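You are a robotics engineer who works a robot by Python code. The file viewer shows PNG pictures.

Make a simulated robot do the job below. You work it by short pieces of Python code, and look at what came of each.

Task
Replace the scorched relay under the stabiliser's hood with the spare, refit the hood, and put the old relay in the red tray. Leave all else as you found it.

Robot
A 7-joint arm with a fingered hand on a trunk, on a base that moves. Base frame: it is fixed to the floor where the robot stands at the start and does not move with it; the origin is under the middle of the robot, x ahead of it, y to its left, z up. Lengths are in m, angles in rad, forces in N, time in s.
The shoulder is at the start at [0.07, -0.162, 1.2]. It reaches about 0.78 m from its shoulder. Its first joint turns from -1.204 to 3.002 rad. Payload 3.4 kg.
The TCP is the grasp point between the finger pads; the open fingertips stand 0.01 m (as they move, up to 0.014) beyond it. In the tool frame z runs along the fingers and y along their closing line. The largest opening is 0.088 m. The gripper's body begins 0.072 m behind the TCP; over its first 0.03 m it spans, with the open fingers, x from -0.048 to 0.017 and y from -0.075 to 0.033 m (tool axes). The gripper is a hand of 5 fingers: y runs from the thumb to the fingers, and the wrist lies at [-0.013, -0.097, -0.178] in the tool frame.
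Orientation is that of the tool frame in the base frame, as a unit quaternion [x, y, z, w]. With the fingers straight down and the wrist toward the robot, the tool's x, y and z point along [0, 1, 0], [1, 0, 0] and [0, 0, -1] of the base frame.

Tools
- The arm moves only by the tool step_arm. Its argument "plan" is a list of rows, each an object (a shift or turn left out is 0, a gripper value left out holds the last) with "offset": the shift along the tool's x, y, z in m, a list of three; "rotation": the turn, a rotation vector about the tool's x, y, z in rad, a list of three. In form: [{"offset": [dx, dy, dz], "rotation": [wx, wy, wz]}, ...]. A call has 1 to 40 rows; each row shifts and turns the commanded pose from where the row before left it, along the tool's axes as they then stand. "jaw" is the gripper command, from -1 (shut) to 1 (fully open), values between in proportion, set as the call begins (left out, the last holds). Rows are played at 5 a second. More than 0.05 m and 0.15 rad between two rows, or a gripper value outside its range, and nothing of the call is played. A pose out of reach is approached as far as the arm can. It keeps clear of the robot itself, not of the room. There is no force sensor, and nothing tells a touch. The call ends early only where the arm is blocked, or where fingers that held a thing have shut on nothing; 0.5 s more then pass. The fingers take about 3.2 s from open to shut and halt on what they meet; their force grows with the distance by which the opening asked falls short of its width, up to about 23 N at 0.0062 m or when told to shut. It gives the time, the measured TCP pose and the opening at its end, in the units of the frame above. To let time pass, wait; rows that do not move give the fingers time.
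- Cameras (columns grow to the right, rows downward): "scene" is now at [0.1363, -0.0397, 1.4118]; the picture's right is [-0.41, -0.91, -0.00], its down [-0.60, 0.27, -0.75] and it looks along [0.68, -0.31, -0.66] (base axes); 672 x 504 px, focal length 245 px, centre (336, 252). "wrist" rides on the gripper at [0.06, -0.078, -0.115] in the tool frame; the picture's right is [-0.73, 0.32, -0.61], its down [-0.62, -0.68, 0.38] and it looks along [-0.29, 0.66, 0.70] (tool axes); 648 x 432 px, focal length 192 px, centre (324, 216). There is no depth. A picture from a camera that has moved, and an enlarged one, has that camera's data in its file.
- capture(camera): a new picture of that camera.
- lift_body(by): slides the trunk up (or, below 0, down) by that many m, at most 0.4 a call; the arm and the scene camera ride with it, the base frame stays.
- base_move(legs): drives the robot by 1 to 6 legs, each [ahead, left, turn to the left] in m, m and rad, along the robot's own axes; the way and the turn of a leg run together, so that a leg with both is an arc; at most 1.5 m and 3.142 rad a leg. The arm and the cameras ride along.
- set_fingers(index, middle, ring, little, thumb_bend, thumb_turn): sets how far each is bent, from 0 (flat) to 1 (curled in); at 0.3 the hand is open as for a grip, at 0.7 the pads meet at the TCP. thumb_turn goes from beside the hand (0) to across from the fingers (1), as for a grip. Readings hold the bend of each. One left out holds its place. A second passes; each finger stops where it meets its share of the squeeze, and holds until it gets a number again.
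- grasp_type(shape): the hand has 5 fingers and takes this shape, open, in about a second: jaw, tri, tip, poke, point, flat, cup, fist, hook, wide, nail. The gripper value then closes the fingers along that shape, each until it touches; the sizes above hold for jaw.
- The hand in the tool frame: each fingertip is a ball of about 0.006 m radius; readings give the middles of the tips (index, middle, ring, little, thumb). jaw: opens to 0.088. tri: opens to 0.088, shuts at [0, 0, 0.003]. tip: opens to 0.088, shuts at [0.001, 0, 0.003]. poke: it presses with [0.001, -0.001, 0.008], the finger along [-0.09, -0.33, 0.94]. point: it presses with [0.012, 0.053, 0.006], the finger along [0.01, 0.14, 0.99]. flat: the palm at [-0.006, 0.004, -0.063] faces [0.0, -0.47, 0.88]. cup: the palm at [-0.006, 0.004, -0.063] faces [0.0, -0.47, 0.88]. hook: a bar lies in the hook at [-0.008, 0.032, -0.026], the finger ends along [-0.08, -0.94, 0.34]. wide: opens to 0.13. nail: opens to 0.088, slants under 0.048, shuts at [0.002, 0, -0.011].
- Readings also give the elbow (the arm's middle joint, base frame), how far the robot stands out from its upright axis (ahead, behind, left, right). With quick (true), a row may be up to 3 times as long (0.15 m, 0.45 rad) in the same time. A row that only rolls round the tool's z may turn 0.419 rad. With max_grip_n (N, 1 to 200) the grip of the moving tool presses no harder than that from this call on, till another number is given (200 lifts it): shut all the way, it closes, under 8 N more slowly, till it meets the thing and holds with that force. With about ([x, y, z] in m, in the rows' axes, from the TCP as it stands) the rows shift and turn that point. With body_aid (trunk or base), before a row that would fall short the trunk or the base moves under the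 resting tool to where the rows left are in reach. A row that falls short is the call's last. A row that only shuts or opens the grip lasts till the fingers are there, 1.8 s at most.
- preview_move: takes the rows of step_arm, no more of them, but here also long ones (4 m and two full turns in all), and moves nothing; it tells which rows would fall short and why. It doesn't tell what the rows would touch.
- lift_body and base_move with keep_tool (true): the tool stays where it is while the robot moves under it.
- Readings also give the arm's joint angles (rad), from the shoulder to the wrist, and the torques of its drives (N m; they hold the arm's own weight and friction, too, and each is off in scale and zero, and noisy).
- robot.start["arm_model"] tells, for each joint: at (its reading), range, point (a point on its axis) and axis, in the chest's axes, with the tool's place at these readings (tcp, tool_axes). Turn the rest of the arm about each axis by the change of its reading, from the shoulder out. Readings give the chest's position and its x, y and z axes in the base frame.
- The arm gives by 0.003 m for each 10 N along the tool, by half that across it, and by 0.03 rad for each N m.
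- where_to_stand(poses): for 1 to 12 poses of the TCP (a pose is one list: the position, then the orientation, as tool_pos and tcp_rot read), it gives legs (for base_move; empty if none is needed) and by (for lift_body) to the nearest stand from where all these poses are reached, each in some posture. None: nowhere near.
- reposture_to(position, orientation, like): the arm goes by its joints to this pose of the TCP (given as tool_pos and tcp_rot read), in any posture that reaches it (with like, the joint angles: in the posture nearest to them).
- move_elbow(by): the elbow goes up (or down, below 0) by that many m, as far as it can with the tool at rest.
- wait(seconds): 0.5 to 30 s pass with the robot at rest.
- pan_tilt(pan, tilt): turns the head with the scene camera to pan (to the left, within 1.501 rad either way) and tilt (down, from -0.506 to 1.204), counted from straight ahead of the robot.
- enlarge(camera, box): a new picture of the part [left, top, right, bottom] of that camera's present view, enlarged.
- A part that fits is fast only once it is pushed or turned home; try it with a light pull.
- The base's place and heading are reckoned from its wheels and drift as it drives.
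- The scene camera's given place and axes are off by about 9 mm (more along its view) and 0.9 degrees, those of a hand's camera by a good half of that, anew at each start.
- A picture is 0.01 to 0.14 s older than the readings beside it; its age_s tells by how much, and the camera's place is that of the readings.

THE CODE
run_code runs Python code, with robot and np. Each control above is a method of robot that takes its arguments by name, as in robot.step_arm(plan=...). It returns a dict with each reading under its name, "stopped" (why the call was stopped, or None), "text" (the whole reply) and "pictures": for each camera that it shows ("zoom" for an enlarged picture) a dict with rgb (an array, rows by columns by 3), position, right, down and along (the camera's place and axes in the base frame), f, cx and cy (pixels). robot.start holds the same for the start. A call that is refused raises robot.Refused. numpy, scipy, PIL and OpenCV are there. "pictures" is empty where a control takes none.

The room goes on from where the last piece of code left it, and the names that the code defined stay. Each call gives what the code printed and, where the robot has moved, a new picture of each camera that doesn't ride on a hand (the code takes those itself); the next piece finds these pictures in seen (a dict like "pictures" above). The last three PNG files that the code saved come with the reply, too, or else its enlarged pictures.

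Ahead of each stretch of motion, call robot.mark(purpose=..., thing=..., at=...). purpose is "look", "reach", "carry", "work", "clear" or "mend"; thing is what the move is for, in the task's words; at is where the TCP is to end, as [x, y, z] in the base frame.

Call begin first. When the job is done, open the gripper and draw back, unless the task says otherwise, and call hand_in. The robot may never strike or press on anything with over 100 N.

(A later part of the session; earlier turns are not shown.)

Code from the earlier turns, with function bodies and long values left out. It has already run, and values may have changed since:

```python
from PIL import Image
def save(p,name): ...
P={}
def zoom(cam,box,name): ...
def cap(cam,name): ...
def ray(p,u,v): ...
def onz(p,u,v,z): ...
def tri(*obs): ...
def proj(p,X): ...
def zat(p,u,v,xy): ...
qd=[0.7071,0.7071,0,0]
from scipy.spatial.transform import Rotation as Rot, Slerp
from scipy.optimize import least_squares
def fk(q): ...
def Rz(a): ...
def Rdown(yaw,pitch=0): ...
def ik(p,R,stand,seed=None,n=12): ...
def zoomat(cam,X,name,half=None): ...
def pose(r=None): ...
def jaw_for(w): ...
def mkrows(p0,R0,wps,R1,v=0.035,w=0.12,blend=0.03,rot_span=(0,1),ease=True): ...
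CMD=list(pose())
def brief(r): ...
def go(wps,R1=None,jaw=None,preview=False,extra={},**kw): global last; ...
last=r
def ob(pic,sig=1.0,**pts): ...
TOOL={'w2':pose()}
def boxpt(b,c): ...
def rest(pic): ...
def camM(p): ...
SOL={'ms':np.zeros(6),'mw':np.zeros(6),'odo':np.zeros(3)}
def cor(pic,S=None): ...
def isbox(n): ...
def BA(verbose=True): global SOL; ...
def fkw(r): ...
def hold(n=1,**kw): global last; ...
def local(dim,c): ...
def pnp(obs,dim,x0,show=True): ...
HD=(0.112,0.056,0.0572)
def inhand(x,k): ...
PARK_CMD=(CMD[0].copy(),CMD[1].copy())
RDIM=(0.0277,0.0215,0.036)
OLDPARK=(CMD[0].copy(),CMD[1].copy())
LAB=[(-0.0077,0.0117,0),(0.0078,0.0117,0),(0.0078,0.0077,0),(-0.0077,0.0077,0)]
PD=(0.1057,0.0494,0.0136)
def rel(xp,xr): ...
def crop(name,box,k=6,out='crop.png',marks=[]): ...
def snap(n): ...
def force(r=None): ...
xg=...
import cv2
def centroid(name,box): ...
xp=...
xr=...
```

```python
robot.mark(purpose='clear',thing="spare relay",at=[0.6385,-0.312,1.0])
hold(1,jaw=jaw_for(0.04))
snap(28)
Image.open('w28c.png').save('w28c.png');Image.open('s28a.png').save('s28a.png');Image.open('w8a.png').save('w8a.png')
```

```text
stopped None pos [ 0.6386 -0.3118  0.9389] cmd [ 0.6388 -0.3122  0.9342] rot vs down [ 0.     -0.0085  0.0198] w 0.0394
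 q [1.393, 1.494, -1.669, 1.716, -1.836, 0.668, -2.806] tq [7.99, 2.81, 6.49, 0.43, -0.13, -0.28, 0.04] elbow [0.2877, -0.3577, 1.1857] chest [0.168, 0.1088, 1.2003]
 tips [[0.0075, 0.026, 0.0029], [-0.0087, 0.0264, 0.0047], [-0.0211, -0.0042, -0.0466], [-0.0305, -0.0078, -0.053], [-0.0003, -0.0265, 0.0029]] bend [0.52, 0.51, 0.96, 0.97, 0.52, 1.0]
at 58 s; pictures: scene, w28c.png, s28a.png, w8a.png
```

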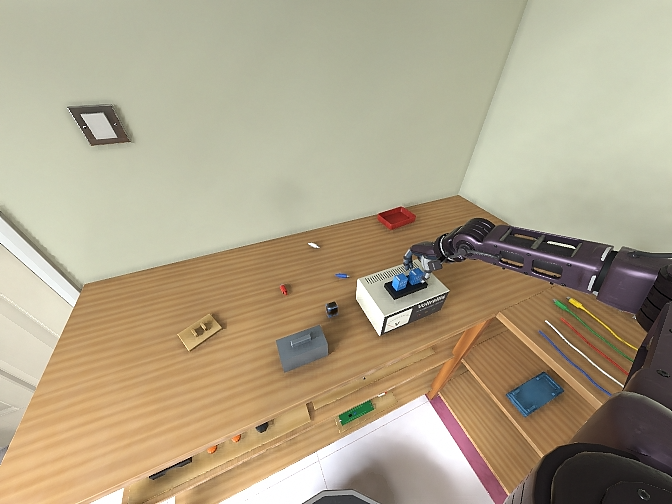

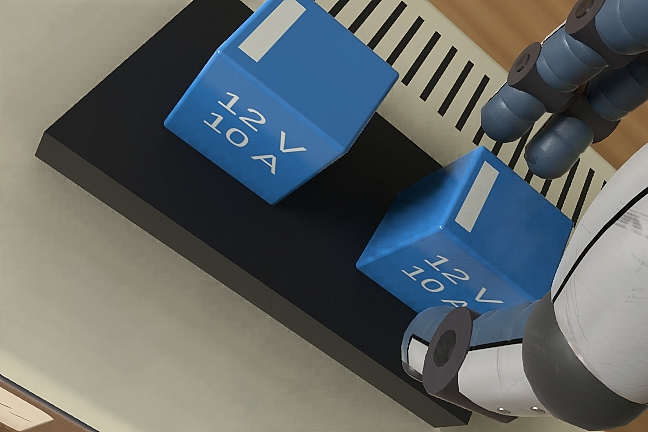

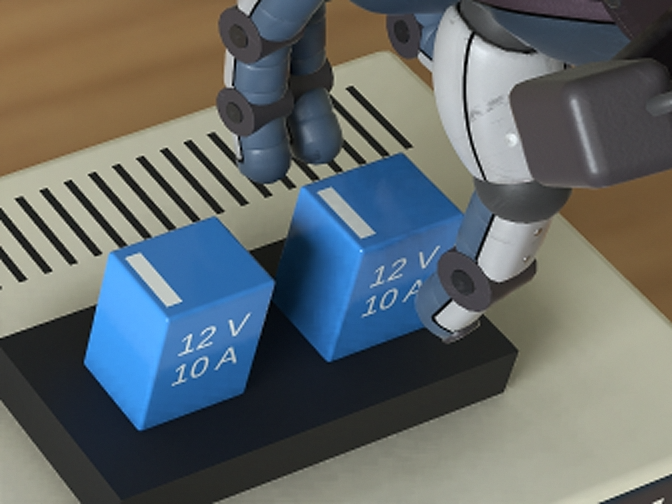

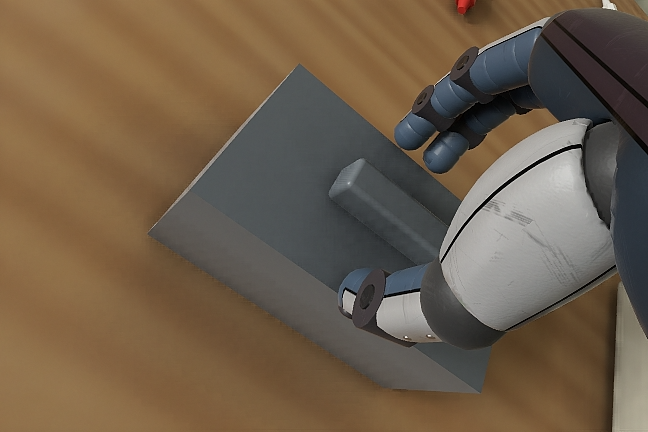

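```python
x=pnp([('w8a','BLt',(299,63)),('w8a','FLt',(188,187)),('w8a','FLb',(148,233)),('w8a','FRt',(481,394)),('w8a','FRb',(385,388))],HD,[0.62,0.02,0.86]);d,rv=inhand(x,'w8');print(d,rv)
t=PARK_CMD[0]+PARK_CMD[1]@(d-[0,-0.0012,0.0100]);yaw=-0.009+rv[2];print(t,yaw)
robot.mark(purpose='reach',thing="hood",at=t.tolist())
go([CMD[0]+[0,0,0.075],[0.628,-0.10,1.0],t+[0,0,0.07],t],Rdown(yaw),jaw=jaw_for(0.036),v=0.035,blend=0.04,rot_span=(0.12,0.85))
cap('wrist','w29');TOOL['w29']=pose()
zoom('wrist',[150,170,420,350],'w29a')
```

```text
top centre [0.6213 0.0196 0.8585] rot [-0.0135 -0.0026 -0.0383] rms 0.32 sd [0.0002 0.0002 0.0005 0.0051 0.0052 0.0032]
[ 0.0009 -0.0012  0.0109] [-0.0163 -0.0027 -0.0327]
[0.622  0.0209 0.8676] -0.04165141548835225
stopped None pos [0.6238 0.0203 0.8704] cmd [0.622  0.0209 0.8676] rot vs down [ 0.     -0.0028 -0.0368] w 0.0351
 q [1.492, 0.663, -2.079, 2.121, -2.634, 1.25, -1.281] tq [13.47, -0.53, 5.19, 1.07, -0.5, 0.1, 0.09] elbow [0.4945, -0.2214, 1.1668] chest [0.1675, 0.1105, 1.2011]
 tips [[0.0072, 0.0237, 0.003], [-0.0078, 0.0237, 0.0039], [-0.0203, -0.0062, -0.0459], [-0.0315, -0.0066, -0.0521], [0.0002, -0.0243, 0.0029]] bend [0.54, 0.53, 0.95, 0.96, 0.54, 1.0]
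at 62 s; pictures: scene, w29.png, w29a.png
```

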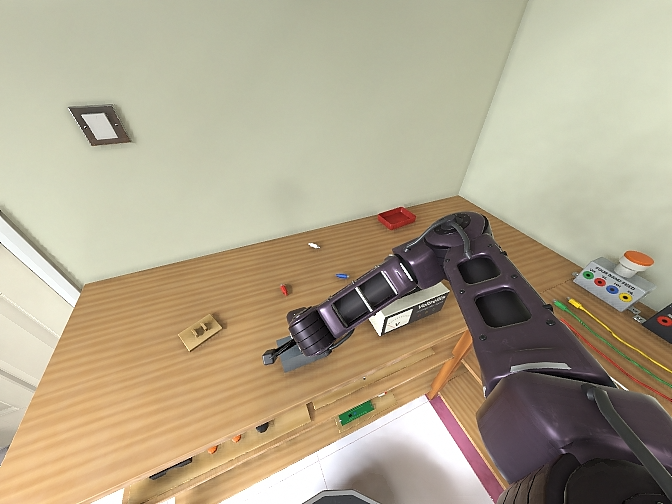

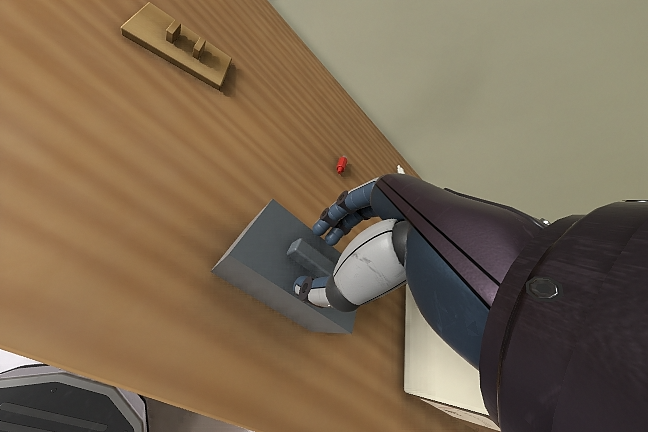

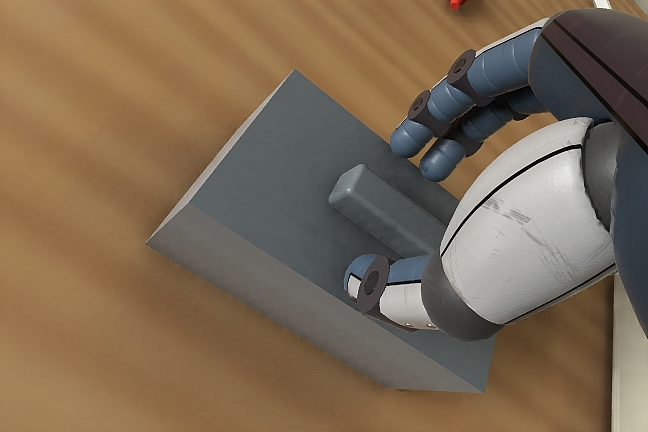

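```python
x=pnp([('w29a','BLt',(294,68)),('w29a','FLt',(188,203)),('w29a','FLb',(145,243)),('w29a','FRt',(485,393)),('w29a','FRb',(387,388))],HD,[0.62,0.02,0.86]);d,rv=inhand(x,'w29');print(d,rv)
hold(1,jaw=-1,max_grip_n=9)
cap('wrist','w30');TOOL['w30']=pose()
zoom('wrist',[150,170,420,350],'w30a')
```

```text
top centre [0.6211 0.0205 0.8598] rot [-0.0007 -0.0043 -0.0281] rms 0.37 sd [0.0002 0.0002 0.0005 0.0049 0.0052 0.0031]
[ 0.0001 -0.0027  0.0106] [-0.0006 -0.0014  0.0087]
stopped None pos [0.6238 0.0204 0.8707] cmd [0.622  0.0209 0.8676] rot vs down [ 0.     -0.0028 -0.0368] w 0.005
 q [1.492, 0.663, -2.079, 2.121, -2.634, 1.25, -1.281] tq [13.48, -0.11, 5.33, 1.17, -0.41, 0.11, 0.06] elbow [0.4945, -0.2214, 1.1668] chest [0.1676, 0.1106, 1.2011]
 tips [[0.0065, 0.0073, 0.003], [-0.0077, 0.0077, 0.0043], [-0.0207, -0.006, -0.0506], [-0.0298, -0.0071, -0.0563], [0.0001, -0.0127, 0.0027]] bend [0.68, 0.68, 0.98, 0.99, 0.65, 1.0]
at 64 s; pictures: scene, w30.png, w30a.png
```

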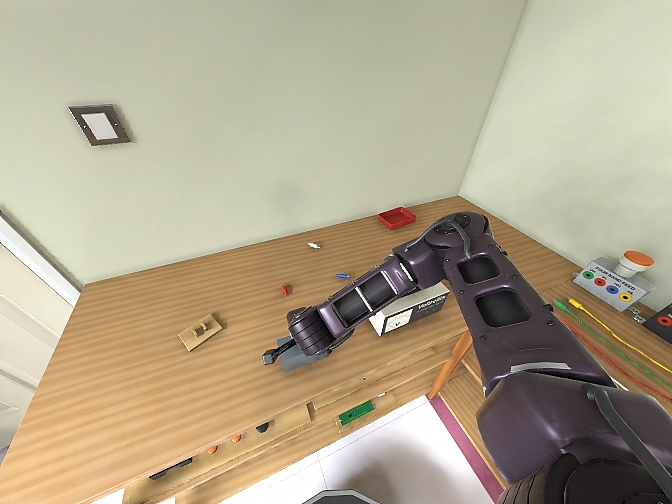

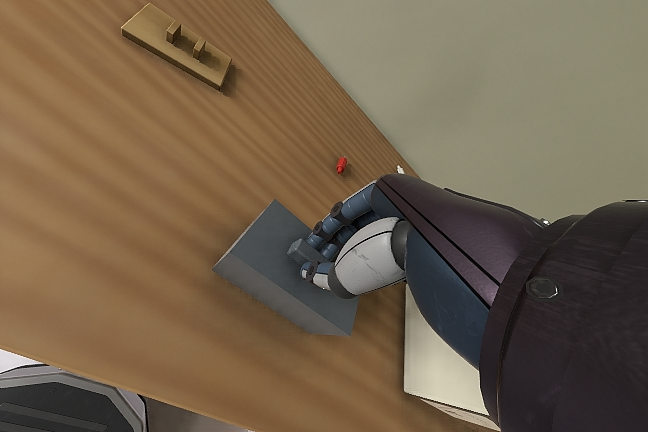

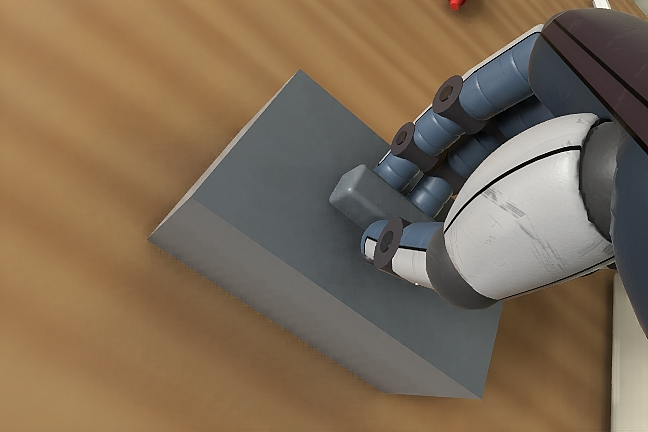

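```python
robot.mark(purpose='carry',thing="hood",at=[0.638,-0.286,0.964])
go([CMD[0]+[0,0,0.10],[0.63,-0.10,1.04],[0.6378,-0.2865,1.04],[0.6378,-0.2865,0.992]],Rdown(-0.007),v=0.03,blend=0.04,rot_span=(0.1,0.8))
cap('scene','s31');cap('wrist','w31');TOOL['w31']=pose()
zoom('scene',[358,235,470,319],'s31a')
zoom('wrist',[170,180,386,324],'w31a')
zoom('wrist',[170,240,386,384],'w31b')
```

```text
stopped None pos [ 0.637  -0.2856  0.9953] cmd [ 0.6378 -0.2865  0.992 ] rot vs down [-0.0057  0.0028 -0.0099] w 0.005
 q [1.953, 1.506, -2.066, 1.854, -1.866, 0.862, -2.669] tq [7.72, -6.91, 7.22, 0.23, -0.18, -0.3, 0.0] elbow [0.286, -0.3528, 1.203] chest [0.1685, 0.1082, 1.2014]
 tips [[0.0062, 0.0069, 0.0027], [-0.0077, 0.0077, 0.0043], [-0.0208, -0.0047, -0.0551], [-0.0306, -0.0051, -0.0579], [0.0001, -0.0127, 0.0027]] bend [0.69, 0.68, 1.0, 1.0, 0.65, 1.0]
at 69 s; pictures: scene, s31a.png, w31a.png, w31b.png
```

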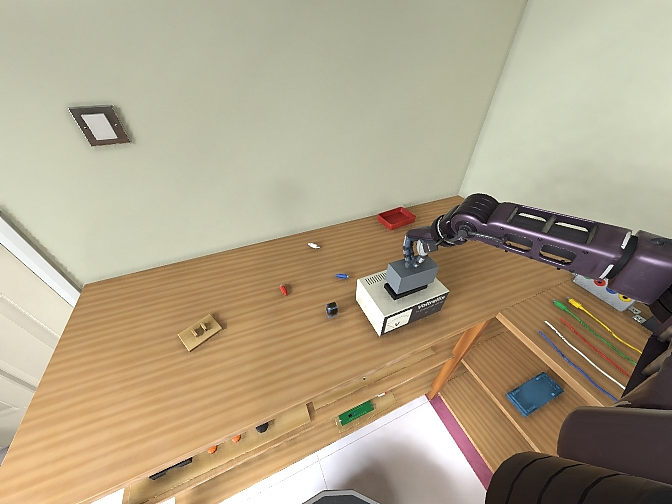

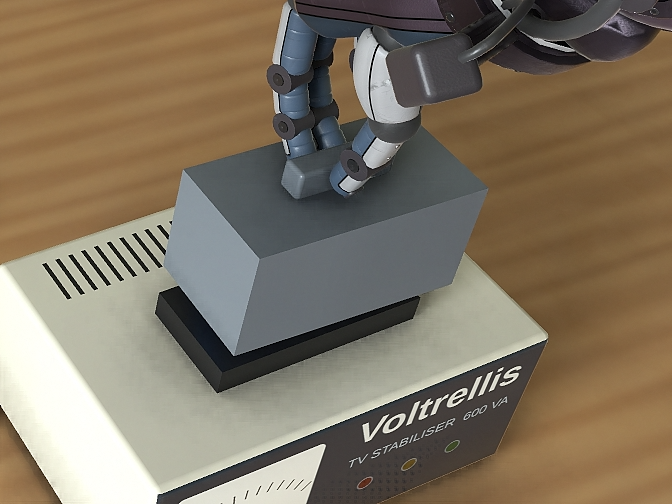

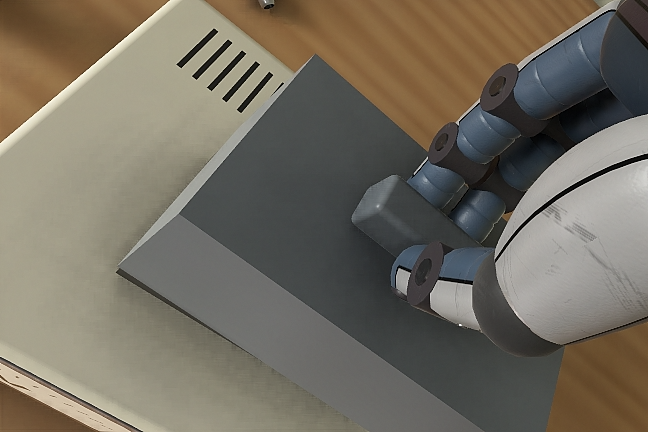

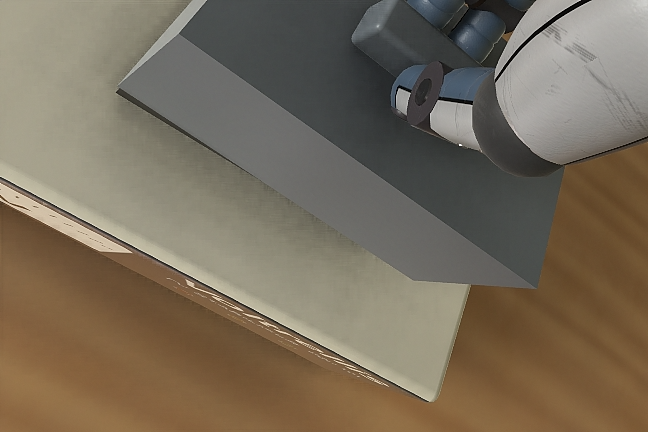

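```python
def refine(k,obs):
    # pose noise of one rest from known static points
    def f(n):
        S=dict(SOL);S['n'+k]=n
        return np.concatenate([proj(cor(pic,S),boxpt(SOL['B'+nm[0]],nm[1:]) if isbox(nm) else SOL[nm])-uv for pic,nm,uv in obs]+[n/np.array([.0008]*3+[.002]*3)])
    r=least_squares(f,np.zeros(6),x_scale=0.001);SOL['n'+k]=r.x;print(k,r.x,'rms',np.sqrt((r.fun[:-6]**2).mean()).round(2))
refine('w31',[('w31a','v1',(176,64)),('w31a','v2',(215,28)),('w31a','pFLb',(116,271)),('w31a','blue',(269,6))])
refine('s31',[('s31a','pFLt',(221,372)),('s31a','pFLb',(217,392)),('s31a','pFRt',(420,297)),('s31a','pBLt',(159,293)),('s31a','v1',(67,300)),('s31a','v2',(42,264))])
oh=[('w31a','BLt',(315,53)),('w31a','FLt',(180,214)),('w31a','FLb',(118,266)),('w31b','FRt',(537,289)),('w31b','FRb',(415,281))]
os_=[('s31a','FLt',(260,259)),('s31a','FRt',(488,188)),('s31a','BLt',(184,169)),('s31a','FLb',(234,356)),('s31a','FRb',(450,284)),('s31a','BLb',(164,265))]
def hrel(x):
    b=SOL['Bp'];R=Rot.from_rotvec(x[3:]).as_matrix();Rp=Rz(b[2])
    print(' rel rot',Rot.from_matrix(Rp.T@R).as_rotvec(),'bottom centre',Rp.T@(x[:3]+R@[0,0,-HD[2]]-[b[0],b[1],b[6]]))
    print(' corners',[Rp.T@(x[:3]+R@local(HD,c)-[b[0],b[1],b[6]])-local(HD,c[:2]+'t') for c in ('FLb','FRb','BLb','BRb')])
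for o in (oh,os_,oh+os_):
    x=pnp(o,HD,[0.636,-0.285,0.98]);hrel(x)
print(inhand(x,'w31'))
```

```text
w31 [-0.0004 -0.0002  0.0002 -0.0002  0.      0.0004] rms 0.42
s31 [-0.0001 -0.      0.0001 -0.0001  0.0001 -0.    ] rms 0.34
top centre [ 0.6333 -0.2891  0.9834] rot [ 0.0179  0.0132 -0.0333] rms 0.7 sd [0.0002 0.0001 0.0004 0.0039 0.0041 0.0025]
 rel rot [ 0.0179  0.0132 -0.0267] bottom centre [-0.004  -0.0026  0.0296]
 corners [array([-0.0025, -0.0018,  0.031 ]), array([-0.0055, -0.0018,  0.029 ]), array([-0.0025, -0.0033,  0.0302]), array([-0.0055, -0.0033,  0.0282])]
top centre [ 0.6342 -0.2904  0.9822] rot [ 0.0228  0.0118 -0.0329] rms 0.24 sd [0.0011 0.0011 0.0015 0.0048 0.006  0.0044]
 rel rot [ 0.0227  0.0119 -0.0263] bottom centre [-0.003  -0.0035  0.0284]
 corners [array([-0.0015, -0.0028,  0.03  ]), array([-0.0045, -0.0028,  0.0275]), array([-0.0015, -0.0043,  0.0293]), array([-0.0045, -0.0042,  0.0268])]
top centre [ 0.6332 -0.2892  0.9836] rot [ 0.0212  0.0117 -0.0321] rms 0.62 sd [0.0002 0.0001 0.0003 0.0028 0.0033 0.0021]
 rel rot [ 0.0212  0.0117 -0.0255] bottom centre [-0.004  -0.0024  0.0298]
 corners [array([-0.0026, -0.0017,  0.0313]), array([-0.0054, -0.0017,  0.029 ]), array([-0.0026, -0.0032,  0.0307]), array([-0.0055, -0.0031,  0.0283])]
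(array([-0.0035, -0.0037,  0.0117]), array([ 0.0269,  0.009 , -0.0221]))
at 69 s; pictures: none, as the robot has not moved
```

```python
def hoodfix(x,k,dz,g=1.0):
    b=SOL['Bp'];Rh=Rot.from_rotvec(x[3:]).as_matrix();dR=Rot.from_rotvec(g*Rot.from_matrix(Rz(b[2])@Rh.T).as_rotvec()).as_matrix()
    p=TOOL[k][0];bot=x[:3]+Rh@[0,0,-HD[2]];nb=p+dR@(bot-p)
    sh=np.r_[b[:2]-nb[:2],dz];print('shift',sh);return CMD[0]+sh,dR@CMD[1]
t,R=hoodfix(x,'w31',-0.013)
go([t],R,v=0.005)
def hsnap(n):
    cap('scene',f's{n}');cap('wrist',f'w{n}');TOOL[f'w{n}']=pose()
    zoom('scene',[358,235,470,319],f's{n}a')
    zoom('wrist',[170,170,386,314],f'w{n}a')
    zoom('wrist',[170,240,386,384],f'w{n}b')
hsnap(32)
```

```text
shift [ 0.0031  0.004  -0.013 ]
stopped None pos [ 0.6405 -0.2809  0.9824] cmd [ 0.6409 -0.2825  0.979 ] rot vs down [-0.0255 -0.0141  0.017 ] w 0.005
 q [1.918, 1.491, -2.084, 1.862, -1.92, 0.808, -2.642] tq [7.84, -6.22, 6.93, 0.67, -0.32, -0.31, 0.11] elbow [0.2904, -0.3565, 1.2038] chest [0.1685, 0.1082, 1.2014]
 tips [[0.0062, 0.0069, 0.0027], [-0.0077, 0.0077, 0.0043], [-0.0208, -0.0047, -0.0551], [-0.0306, -0.0051, -0.0579], [0.0001, -0.0127, 0.0027]] bend [0.69, 0.68, 1.0, 1.0, 0.65, 1.0]
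at 70 s; pictures: scene, s32a.png, w32a.png, w32b.png
```

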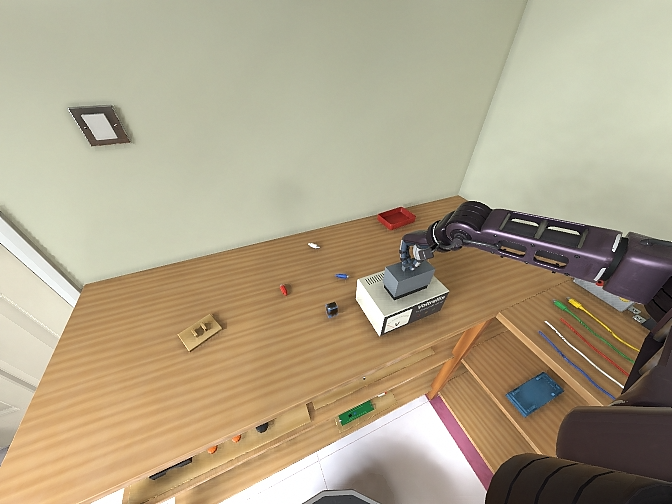

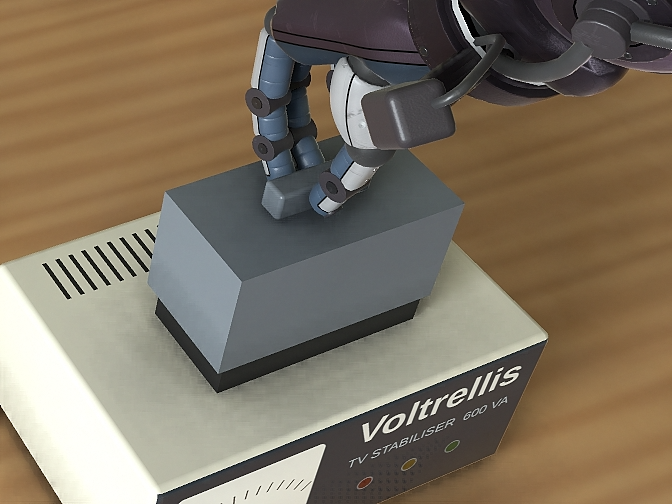

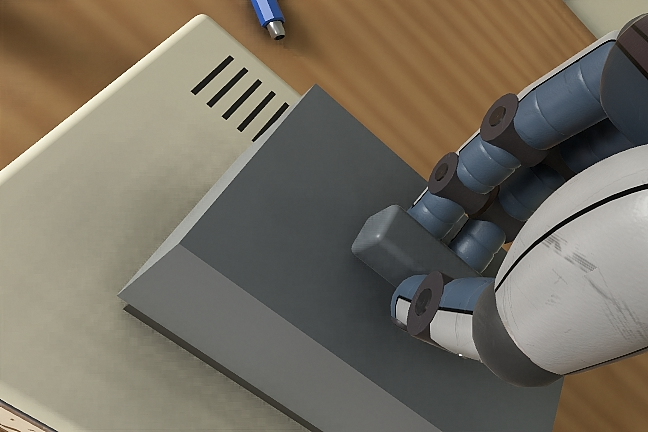

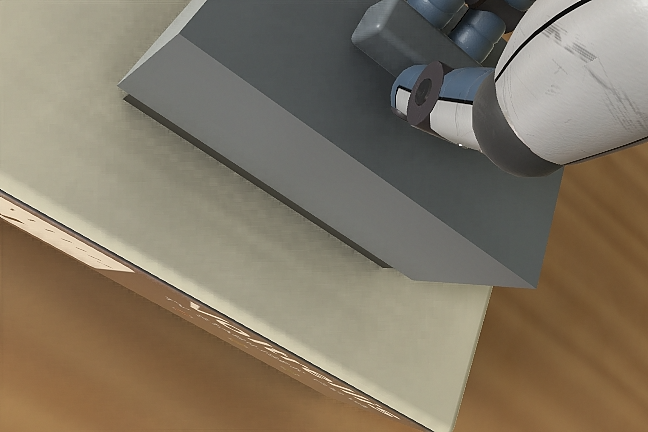

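```python
refine('w32',[('w32a','v1',(190,91)),('w32a','v2',(230,55)),('w32a','pFLb',(122,308)),('w32b','pFRb',(384,268)),('w32a','blue',(279,37))])
refine('s32',[('s32a','pFLb',(217,392)),('s32a','pFRb',(414,317)),('s32a','pBLb',(154,312)),('s32a','v1',(67,300)),('s32a','v2',(42,264))])
oh=[('w32a','BLt',(316,83)),('w32a','FLt',(180,243)),('w32a','FLb',(117,295)),('w32b','FRt',(536,289)),('w32b','FRb',(413,280))]
os_=[('s32a','FLt',(242,282)),('s32a','FRt',(464,202)),('s32a','BLt',(165,192)),('s32a','FLb',(218,374)),('s32a','FRb',(429,294)),('s32a','BLb',(148,285))]
for o in (oh,os_,oh+os_):
    x=pnp(o,HD,[0.636,-0.285,0.97]);hrel(x)
```

```text
w32 [ 0.0005 -0.0006  0.0001 -0.0004 -0.0009  0.001 ] rms 0.41
s32 [ 0.0001 -0.0002 -0.0002  0.0001  0.      0.    ] rms 0.55
top centre [ 0.6373 -0.2846  0.971 ] rot [ 0.0043 -0.0032 -0.01  ] rms 0.41 sd [0.0002 0.0002 0.0004 0.0039 0.0041 0.0025]
 rel rot [ 0.0043 -0.0032 -0.0034] bottom centre [0.0009 0.0012 0.0172]
 corners [array([0.0011, 0.0012, 0.0174]), array([0.0007, 0.0012, 0.0169]), array([0.0011, 0.0011, 0.0175]), array([0.0007, 0.0011, 0.0171])]
top centre [ 0.6382 -0.2853  0.9698] rot [ 0.0033  0.0039 -0.0041] rms 0.46 sd [0.0011 0.0011 0.0015 0.0049 0.006  0.0044]
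 rel rot [0.0033 0.0039 0.0025] bottom centre [0.0014 0.0004 0.016 ]
 corners [array([0.0012, 0.0004, 0.0163]), array([0.0015, 0.0004, 0.0159]), array([0.0012, 0.0005, 0.016 ]), array([0.0015, 0.0005, 0.0157])]
top centre [ 0.6374 -0.2846  0.9708] rot [ 0.0033  0.0002 -0.0086] rms 0.67 sd [0.0002 0.0001 0.0003 0.0029 0.0033 0.0021]
 rel rot [ 0.0033  0.0002 -0.002 ] bottom centre [0.0008 0.0011 0.017 ]
 corners [array([0.0009, 0.0011, 0.0172]), array([0.0007, 0.0011, 0.0168]), array([0.0009, 0.001 , 0.0172]), array([0.0007, 0.001 , 0.0168])]
at 70 s; pictures: none, as the robot has not moved
```

```python
TQ0=np.array(last['joint torques'])
go([CMD[0]+[-0.0009,-0.0009,-0.0015],CMD[0]+[-0.0009,-0.0009,-0.009]],v=0.0016,blend=0.0005,ease=False)
force();hsnap(33)
```

```text
stopped None pos [ 0.6404 -0.2831  0.9749] cmd [ 0.64   -0.2834  0.97  ] rot vs down [-0.0255 -0.0141  0.017 ] w 0.005
 q [1.897, 1.489, -2.093, 1.854, -1.932, 0.778, -2.637] tq [8.09, -5.93, 6.95, -0.08, -0.16, -0.37, -0.01] elbow [0.2903, -0.3529, 1.2037] chest [0.1685, 0.1082, 1.2014]
 tips [[0.0062, 0.0069, 0.0027], [-0.0077, 0.0077, 0.0043], [-0.0208, -0.0047, -0.0551], [-0.0306, -0.0051, -0.0579], [0.0001, -0.0127, 0.0027]] bend [0.69, 0.68, 1.0, 1.0, 0.65, 1.0]
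force on world [-0.1  0.1  0.3]
at 72 s; pictures: scene, s33a.png, w33a.png, w33b.png
```

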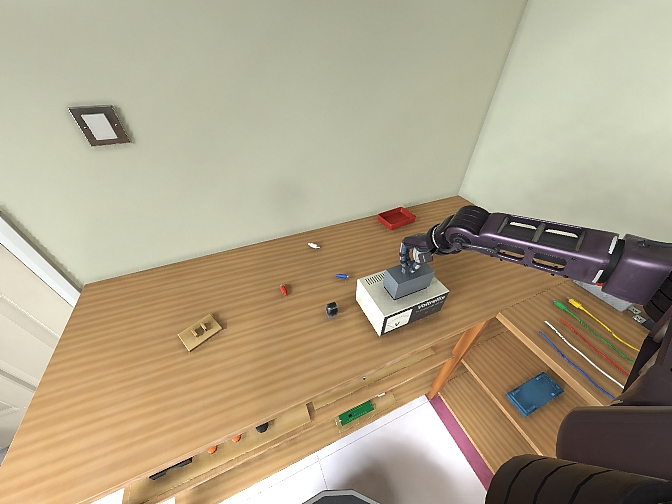

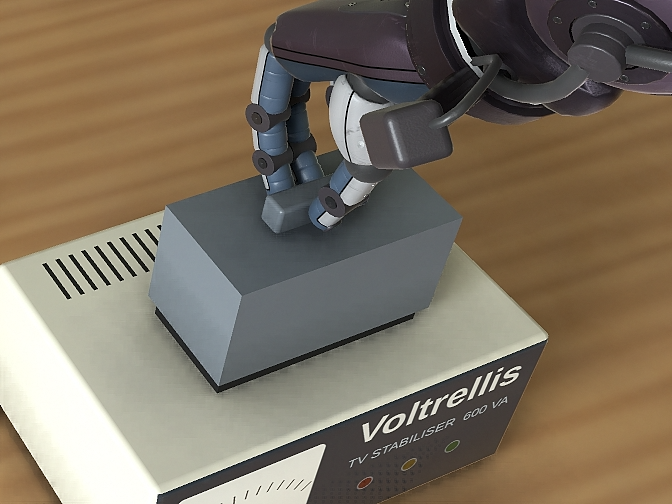

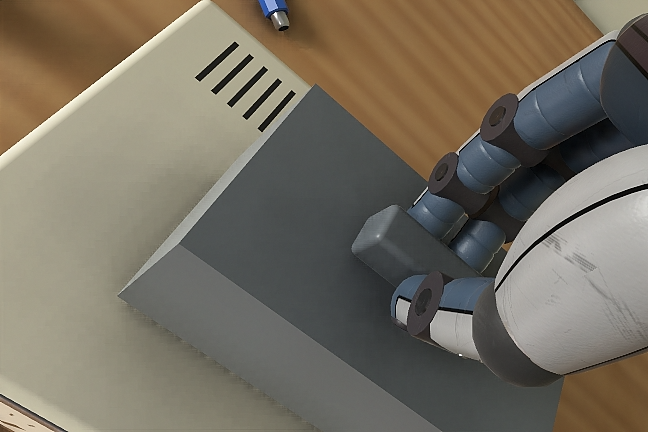

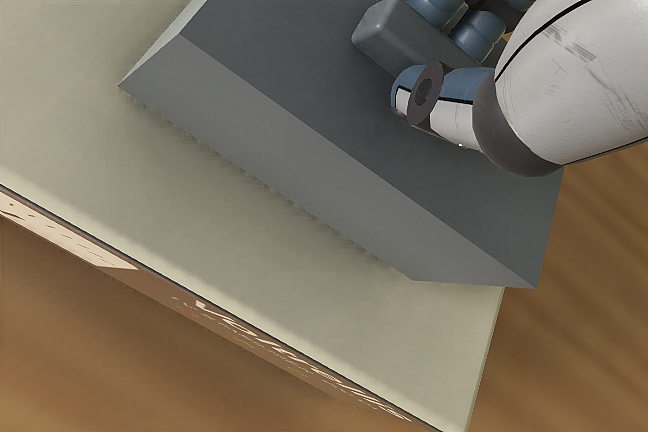

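```python
go([CMD[0]+[-0.0002,0,-0.0115]],v=0.003)
force();hsnap(34)
```

```text
stopped None pos [ 0.6404 -0.2825  0.9634] cmd [ 0.6398 -0.2834  0.9585] rot vs down [-0.024  -0.0156  0.017 ] w 0.005
 q [1.868, 1.48, -2.101, 1.845, -1.957, 0.742, -2.616] tq [5.07, -3.69, 4.63, 0.37, -0.1, 0.01, -0.04] elbow [0.2941, -0.3573, 1.2049] chest [0.1667, 0.1095, 1.2012]
 tips [[0.0062, 0.0069, 0.0027], [-0.007, 0.0077, 0.0037], [-0.0207, -0.0048, -0.0559], [-0.0306, -0.0051, -0.0579], [0.0001, -0.0127, 0.0027]] bend [0.69, 0.68, 1.0, 1.0, 0.65, 1.0]
force on world [ 0.8  0.1 -6.5]
at 73 s; pictures: scene, s34a.png, w34a.png, w34b.png
```

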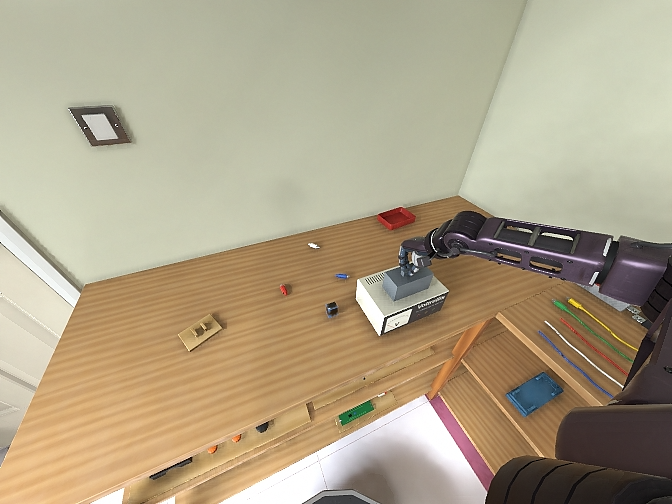

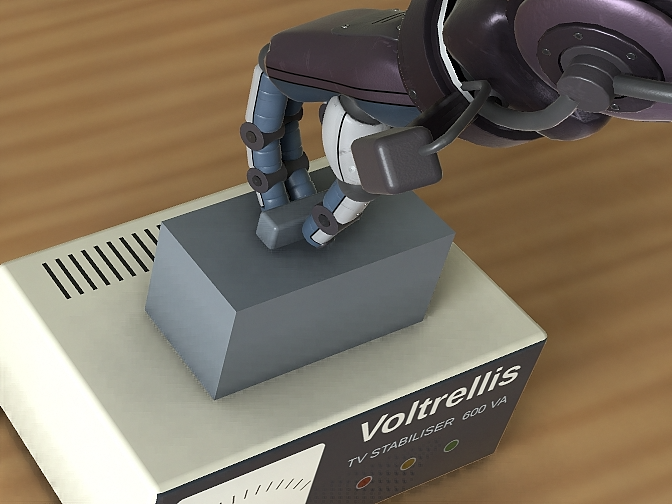

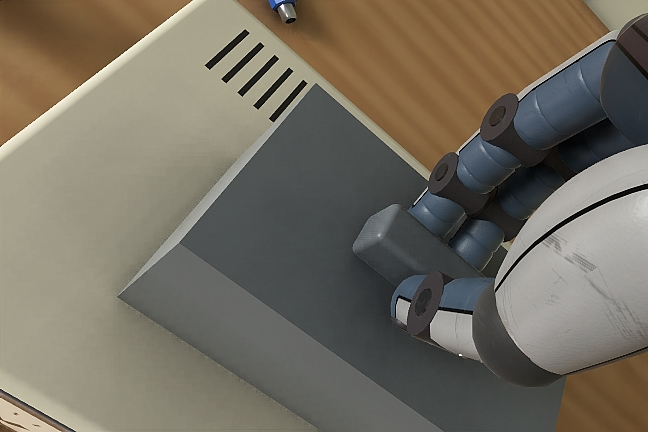

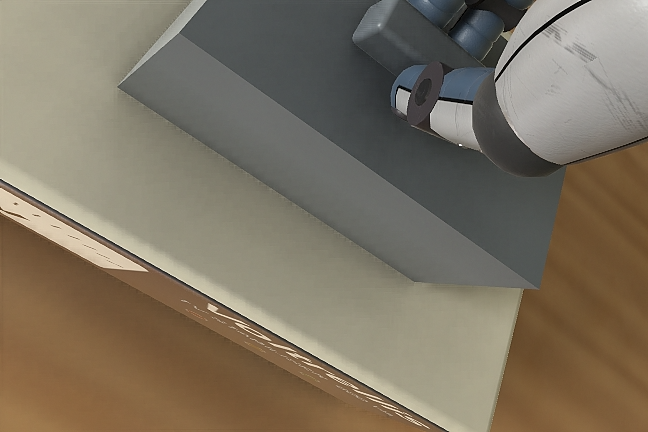

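```python
x=pnp([('w15a','FLt',(302,223)),('w15a','BLt',(370,81)),('w15a','FLb',(155,286)),('w15a','BLb',(229,160))],RDIM,[0.70,-0.095,0.85]);d,rv=inhand(x,'w15');print(d,rv)
robot.mark(purpose='clear',thing="hood",at=[0.64,-0.283,1.02])
go([CMD[0]+[0,0,0.002]],jaw=jaw_for(0.044))
if last['width']<0.022: hold(1,jaw=jaw_for(0.044))
t=OLDPARK[0]+OLDPARK[1]@(d-[0.0003,-0.0015,-0.012]);yaw=-0.007+rv[2];print(t,yaw)
robot.mark(purpose='reach',thing="old relay",at=t.tolist())
go([CMD[0]+[0,0,0.06],[0.695,-0.11,1.0],t+[0,0,0.08],t],Rdown(yaw),v=0.03,blend=0.035,rot_span=(0.12,0.8))
cap('scene','s35');cap('wrist','w35');TOOL['w35']=pose()
zoom('wrist',[255,220,363,292],'w35a')
zoomat('scene',[1.02,-0.545,0.81],'s35c')
```

```text
top centre [ 0.6989 -0.0944  0.8447] rot [ 0.0016 -0.0051 -0.0184] rms 0.75 sd [0.0004 0.0003 0.0007 0.0041 0.004  0.0063]
[ 0.0004 -0.0017 -0.0099] [-0.0012 -0.0023 -0.0156]
stopped None pos [ 0.6396 -0.2826  0.962 ] cmd [ 0.6398 -0.2834  0.9605] rot vs down [-0.024  -0.0156  0.017 ] w 0.0138
 q [1.866, 1.482, -2.103, 1.848, -1.96, 0.744, -2.613] tq [7.72, -5.18, 6.66, 0.84, -0.28, -0.33, 0.11] elbow [0.2941, -0.3573, 1.2049] chest [0.1684, 0.109, 1.2013]
 tips [[0.0072, 0.0133, 0.003], [-0.0073, 0.0131, 0.0037], [-0.0207, -0.0048, -0.0559], [-0.0306, -0.0051, -0.0579], [-0.0004, -0.0183, 0.0034]] bend [0.63, 0.63, 1.0, 1.0, 0.62, 1.0]
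stopped None pos [ 0.6395 -0.2825  0.9623] cmd [ 0.6398 -0.2834  0.9605] rot vs down [-0.024  -0.0156  0.017 ] w 0.0446
 q [1.866, 1.482, -2.103, 1.848, -1.96, 0.744, -2.613] tq [8.31, -4.85, 6.62, 0.06, -0.22, -0.25, 0.05] elbow [0.2941, -0.3573, 1.2049] chest [0.1682, 0.1091, 1.2014]
 tips [[0.0066, 0.0285, 0.0037], [-0.007, 0.0277, 0.0031], [-0.021, -0.0065, -0.0476], [-0.0308, -0.0082, -0.0529], [-0.0004, -0.0288, 0.0036]] bend [0.5, 0.5, 0.96, 0.97, 0.52, 1.0]
[ 0.6998 -0.0949  0.8304] -0.02255855410530063
stopped None pos [ 0.7006 -0.0931  0.8333] cmd [ 0.6998 -0.0949  0.8304] rot vs down [ 0.0014 -0.0042 -0.0198] w 0.0445
 q [1.433, 0.855, -2.068, 1.731, -2.588, 0.778, -1.628] tq [14.28, 1.22, 5.57, 0.66, -0.49, 0.06, 0.05] elbow [0.4558, -0.2646, 1.1551] chest [0.1674, 0.1099, 1.2013]
 tips [[0.0066, 0.0285, 0.0037], [-0.0078, 0.0293, 0.0028], [-0.0211, -0.0056, -0.047], [-0.0306, -0.0067, -0.0518], [-0.0004, -0.0288, 0.0036]] bend [0.5, 0.5, 0.95, 0.97, 0.52, 1.0]
at 78 s; pictures: scene, w35.png, w35a.png, s35c.png
```

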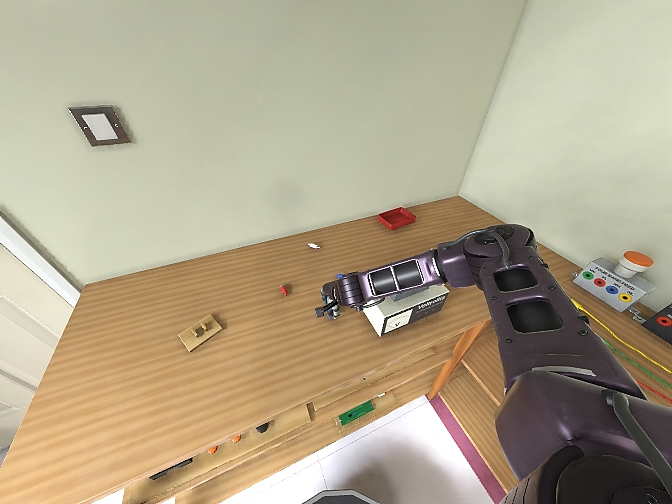

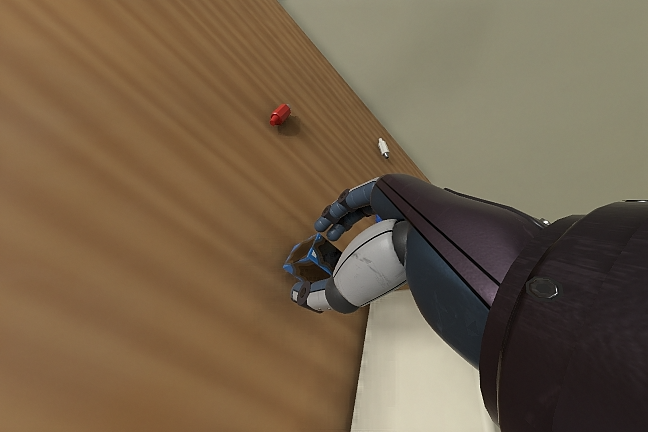

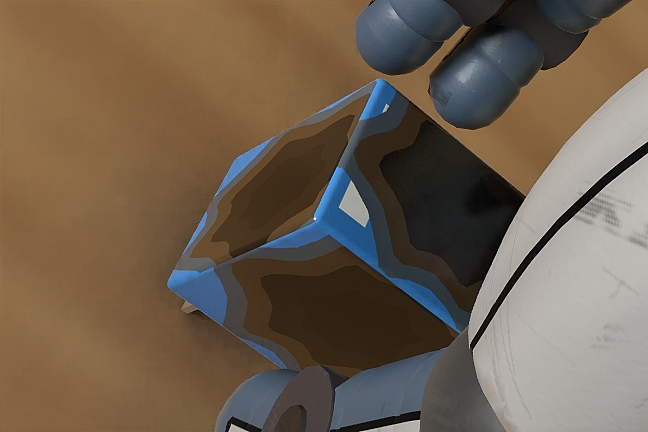

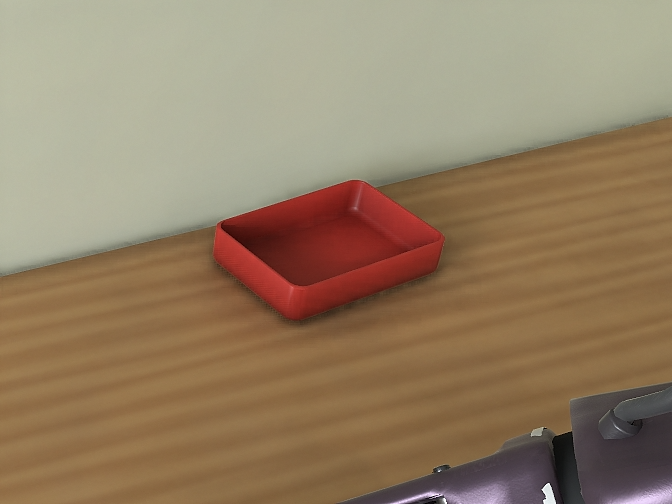

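```python
hold(1,jaw=-1,max_grip_n=8)
cap('wrist','w36');TOOL['w36']=pose()
zoom('wrist',[255,220,363,292],'w36a')
s=cor('s35c');c=onz(s,294,321,0.802);zr=zat(s,297,289,c)[2];print(c,zr)
TR=np.array([onz(s,*q,zr) for q in [(212,224),(297,291),(449,237),(358,177)]]);print(TR,TR.mean(0))
print('wall',onz(s,0,276,0.802),onz(s,671,118,0.802))
s=cor('s19')
print('front edge',[onz(s,*q,0.802) for q in [(100,482),(300,400),(495,315)]])
print('side edge',[onz(s,*q,0.802) for q in [(499,317),(560,363),(610,402)]])
print('floor',[onz(s,*q,0) for q in [(430,400),(440,396)]])
for ps in ([[1.03,-0.545,0.84]+qd],[[1.02,-0.535,0.84]+Rot.from_matrix(Rdown(-0.3,0.3)).as_quat().tolist()]):
    print(robot.where_to_stand(poses=ps)['text'])
crop('s19',(400,290,672,504),k=3)
```

```text
stopped None pos [ 0.7006 -0.0932  0.8334] cmd [ 0.6998 -0.0949  0.8304] rot vs down [ 0.0014 -0.0042 -0.0198] w 0.0176
 q [1.433, 0.857, -2.068, 1.731, -2.588, 0.778, -1.628] tq [14.5, 0.85, 5.69, 0.55, -0.4, 0.01, 0.08] elbow [0.4583, -0.2655, 1.1575] chest [0.1675, 0.1099, 1.2012]
 tips [[0.0071, 0.0129, 0.0035], [-0.0081, 0.0122, 0.0027], [-0.0201, -0.0069, -0.0498], [-0.0295, -0.0069, -0.0549], [0.0002, -0.017, 0.0015]] bend [0.63, 0.64, 0.98, 0.99, 0.6, 1.0]
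[ 0.9829 -0.4885  0.802 ] 0.8287423638015253
[[ 1.0801 -0.4776  0.8287]
 [ 0.9821 -0.4857  0.8287]
 [ 0.9951 -0.6258  0.8287]
 [ 1.0926 -0.6163  0.8287]] [ 1.0375 -0.5514  0.8287]
wall [ 1.1176 -0.3237  0.802 ] [ 1.102  -0.9536  0.802 ]
front edge [array([0.5429, 0.4282, 0.802 ]), array([0.5225, 0.0601, 0.802 ]), array([ 0.5031, -0.525 ,  0.802 ])]
side edge [array([ 0.4936, -0.5297,  0.802 ]), array([ 0.3379, -0.5512,  0.802 ]), array([ 0.2385, -0.5617,  0.802 ])]
floor [array([ 0.5294, -0.566 ,  0.    ]), array([ 0.5229, -0.6265,  0.    ])]
legs: None
by: None
legs: [[0.075, -0.375, 0.0], [0.0, 0.0, 0.524]]
by: -0.2
at 80 s; pictures: scene, w36.png, w36a.png, crop.png
```

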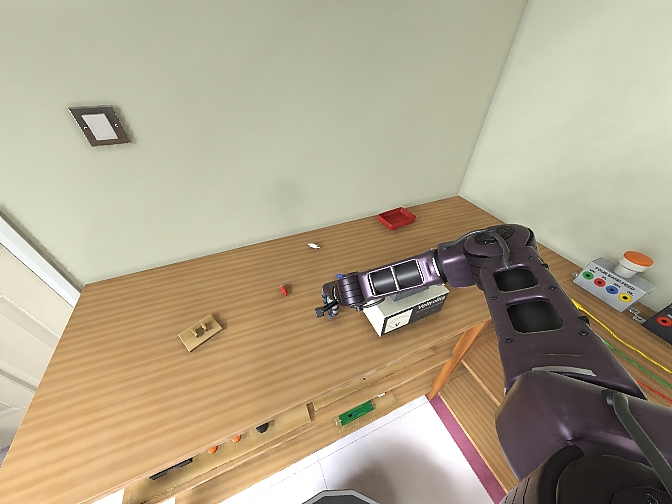

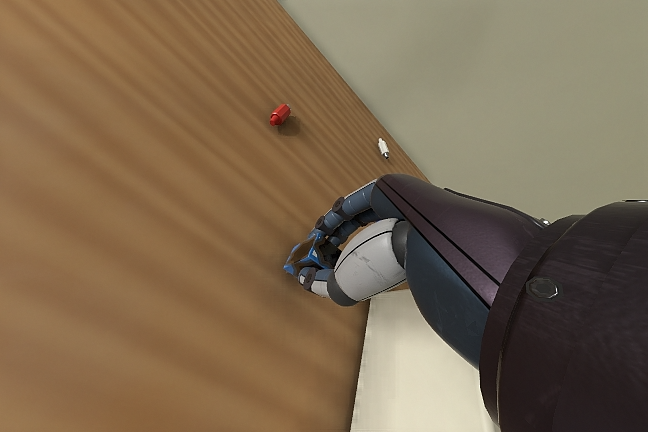

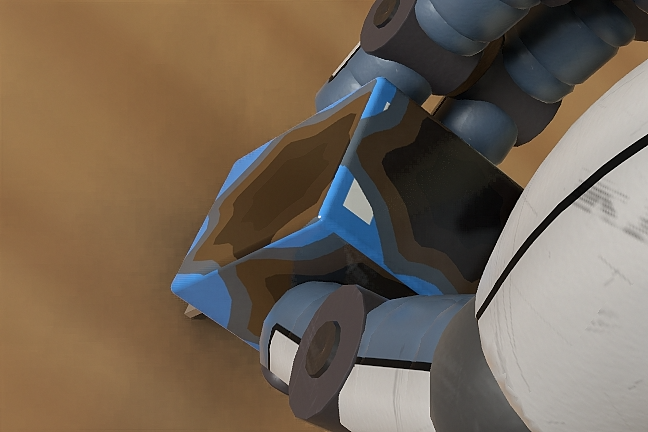

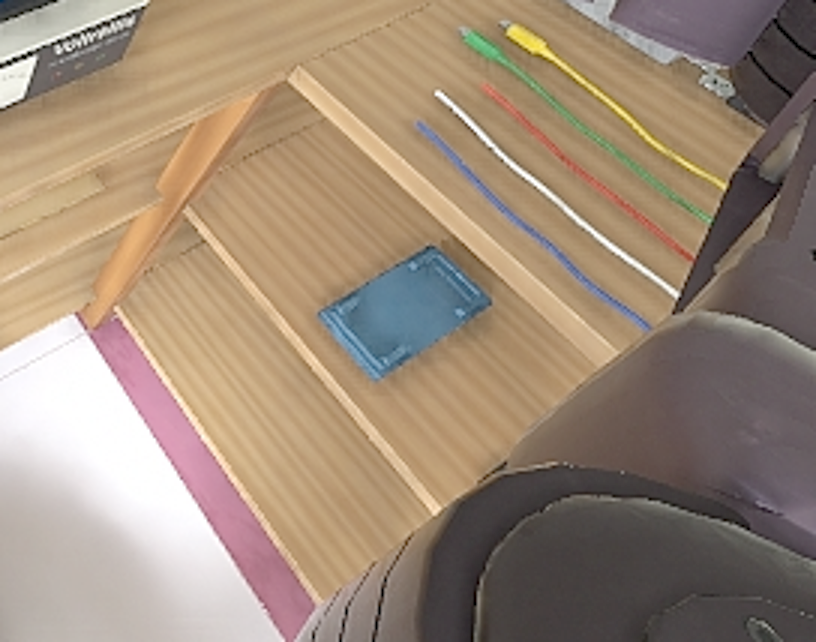

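```python
seed=np.array(last['joint angles'])
for stand in [(0.23,-0.255,0.75,1.10),(0.23,-0.255,0.75,1.12),(0.225,-0.25,0.75,1.10),(0.23,-0.255,0.6,1.10)]:
    for pit in (0.12,0.18,0.25):
        q,e,el=ik((1.028,-0.538,0.838),Rdown(-0.4,pit),stand,seed=np.array([1.4,1.2,-1.7,0.5,-2.0,0.7,-2.4]),n=1);print(stand,pit,q.round(2),round(e,4),el.round(2))
s=cor('s19')
# shelf edges and floor line
print([onz(s,*q,0.802) for q in [(400+300/3,290+66/3),(400+617/3,290+350/3)]])
print([onz(s,*q,0) for q in [(400+92/3,290+329/3)]])
zoom('scene',[200,340,440,504],'s36d')
```

```text
(0.23, -0.255, 0.75, 1.1) 0.12 [ 1.17  1.32 -1.49  0.58 -1.81  0.64 -2.49] 0.0004 [ 0.66 -0.47  1.06]
(0.23, -0.255, 0.75, 1.1) 0.18 [ 1.13  1.37 -1.49  0.71 -1.97  0.6  -2.3 ] 0.0002 [ 0.65 -0.49  1.06]
(0.23, -0.255, 0.75, 1.1) 0.25 [ 1.06  1.41 -1.45  0.82 -2.17  0.56 -2.08] 0.0001 [ 0.65 -0.5   1.07]
(0.23, -0.255, 0.75, 1.12) 0.12 [ 1.1   1.27 -1.47  0.5  -1.75  0.59 -2.53] 0.0007 [ 0.66 -0.46  1.07]
(0.23, -0.255, 0.75, 1.12) 0.18 [ 1.08  1.33 -1.5   0.65 -1.93  0.54 -2.3 ] 0.0002 [ 0.66 -0.48  1.07]
(0.23, -0.255, 0.75, 1.12) 0.25 [ 1.03  1.37 -1.49  0.76 -2.15  0.51 -2.04] 0.0001 [ 0.65 -0.49  1.08]
(0.225, -0.25, 0.75, 1.1) 0.12 [ 1.17  1.26 -1.47  0.44 -1.72  0.63 -2.63] 0.0012 [ 0.66 -0.45  1.06]
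(0.225, -0.25, 0.75, 1.1) 0.18 [ 1.15  1.33 -1.51  0.61 -1.89  0.58 -2.39] 0.0003 [ 0.65 -0.47  1.06]
(0.225, -0.25, 0.75, 1.1) 0.25 [ 1.1   1.38 -1.49  0.74 -2.1   0.54 -2.15] 0.0001 [ 0.65 -0.49  1.06]
(0.23, -0.255, 0.6, 1.1) 0.12 [ 1.31  1.08 -1.6   0.48 -1.82  0.66 -2.52] 0.0007 [ 0.66 -0.47  1.06]
(0.23, -0.255, 0.6, 1.1) 0.18 [ 1.31  1.15 -1.64  0.64 -1.98  0.62 -2.3 ] 0.0002 [ 0.65 -0.49  1.06]
(0.23, -0.255, 0.6, 1.1) 0.25 [ 1.29  1.2  -1.65  0.76 -2.18  0.6  -2.09] 0.0001 [ 0.64 -0.5   1.06]
[array([ 0.5045, -0.5474,  0.802 ]), array([ 0.2372, -0.5423,  0.802 ])]
[array([ 0.5292, -0.5702,  0.    ])]
at 80 s; pictures: s36d.png
```

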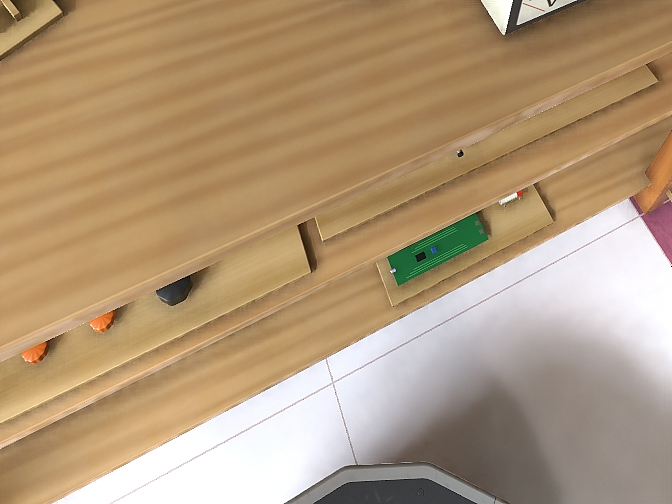

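```python
robot.mark(purpose='carry',thing="old relay",at=[1.028,-0.538,0.838])
go([CMD[0]+[0,0,0.18]],v=0.035)
th=0.75;V=np.array([[np.sin(th),-(1-np.cos(th))],[1-np.cos(th),np.sin(th)]])/th
leg=np.linalg.solve(V,(Rz(-0.004)@[0.058,-0.360,0])[:2]);print(leg)
if last['width']>0.008 and not last['stopped']:
    r=robot.base_move(legs=[[float(leg[0]),float(leg[1]),th]]);last=r;print(r['text'])
    CMD=list(pose())
```

```text
stopped None pos [ 0.6994 -0.095   1.0129] cmd [ 0.6998 -0.0949  1.0104] rot vs down [ 0.0014 -0.0042 -0.0198] w 0.0176
 q [1.915, 0.974, -2.047, 1.96, -2.084, 1.007, -1.936] tq [13.69, -2.86, 6.83, -0.53, -0.34, -0.11, 0.03] elbow [0.4261, -0.2901, 1.252] chest [0.1675, 0.1104, 1.1981]
 tips [[0.0071, 0.0129, 0.0035], [-0.0068, 0.013, 0.0035], [-0.021, -0.0036, -0.0546], [-0.0306, -0.0051, -0.0592], [0.0002, -0.017, 0.0015]] bend [0.63, 0.64, 1.0, 1.0, 0.6, 1.0]
[-0.0812 -0.3644]
time: 84.9
tool_pos: [0.7502, -0.0469, 1.0128]
tcp_rot: [0.415, 0.91, 0.001, 0.0]
width: 0.0176
shape: tri
bend: [0.63, 0.64, 1.0, 1.0, 0.6, 1.0]
fingertips: [[0.0071, 0.0129, 0.0035], [-0.0068, 0.013, 0.0035], [-0.021, -0.0036, -0.0546], [-0.0306, -0.0051, -0.0592], [0.0002, -0.017, 0.0015]]
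joint angles: [1.915, 0.972, -2.047, 1.962, -2.086, 1.009, -1.934]
joint torques: [12.93, -2.65, 6.38, -0.74, -0.36, -0.18, 0.05]
elbow: [0.6795, -0.3768, 1.2526]
trunk travel left (down, up): [-0.684, 0.256]
robot x, y, heading: [0.215, -0.2523, 0.743]
stands out: [0.578, 0.261, 0.261, 0.476]
chest position: [0.219, -0.251, 1.1978]
chest axes: [[0.7397, 0.673, -0.001], [-0.673, 0.7397, 0.0007], [0.0012, 0.0001, 1.0]]
head pan, tilt: [-0.422, 0.721]
at 85 s; pictures: scene
```

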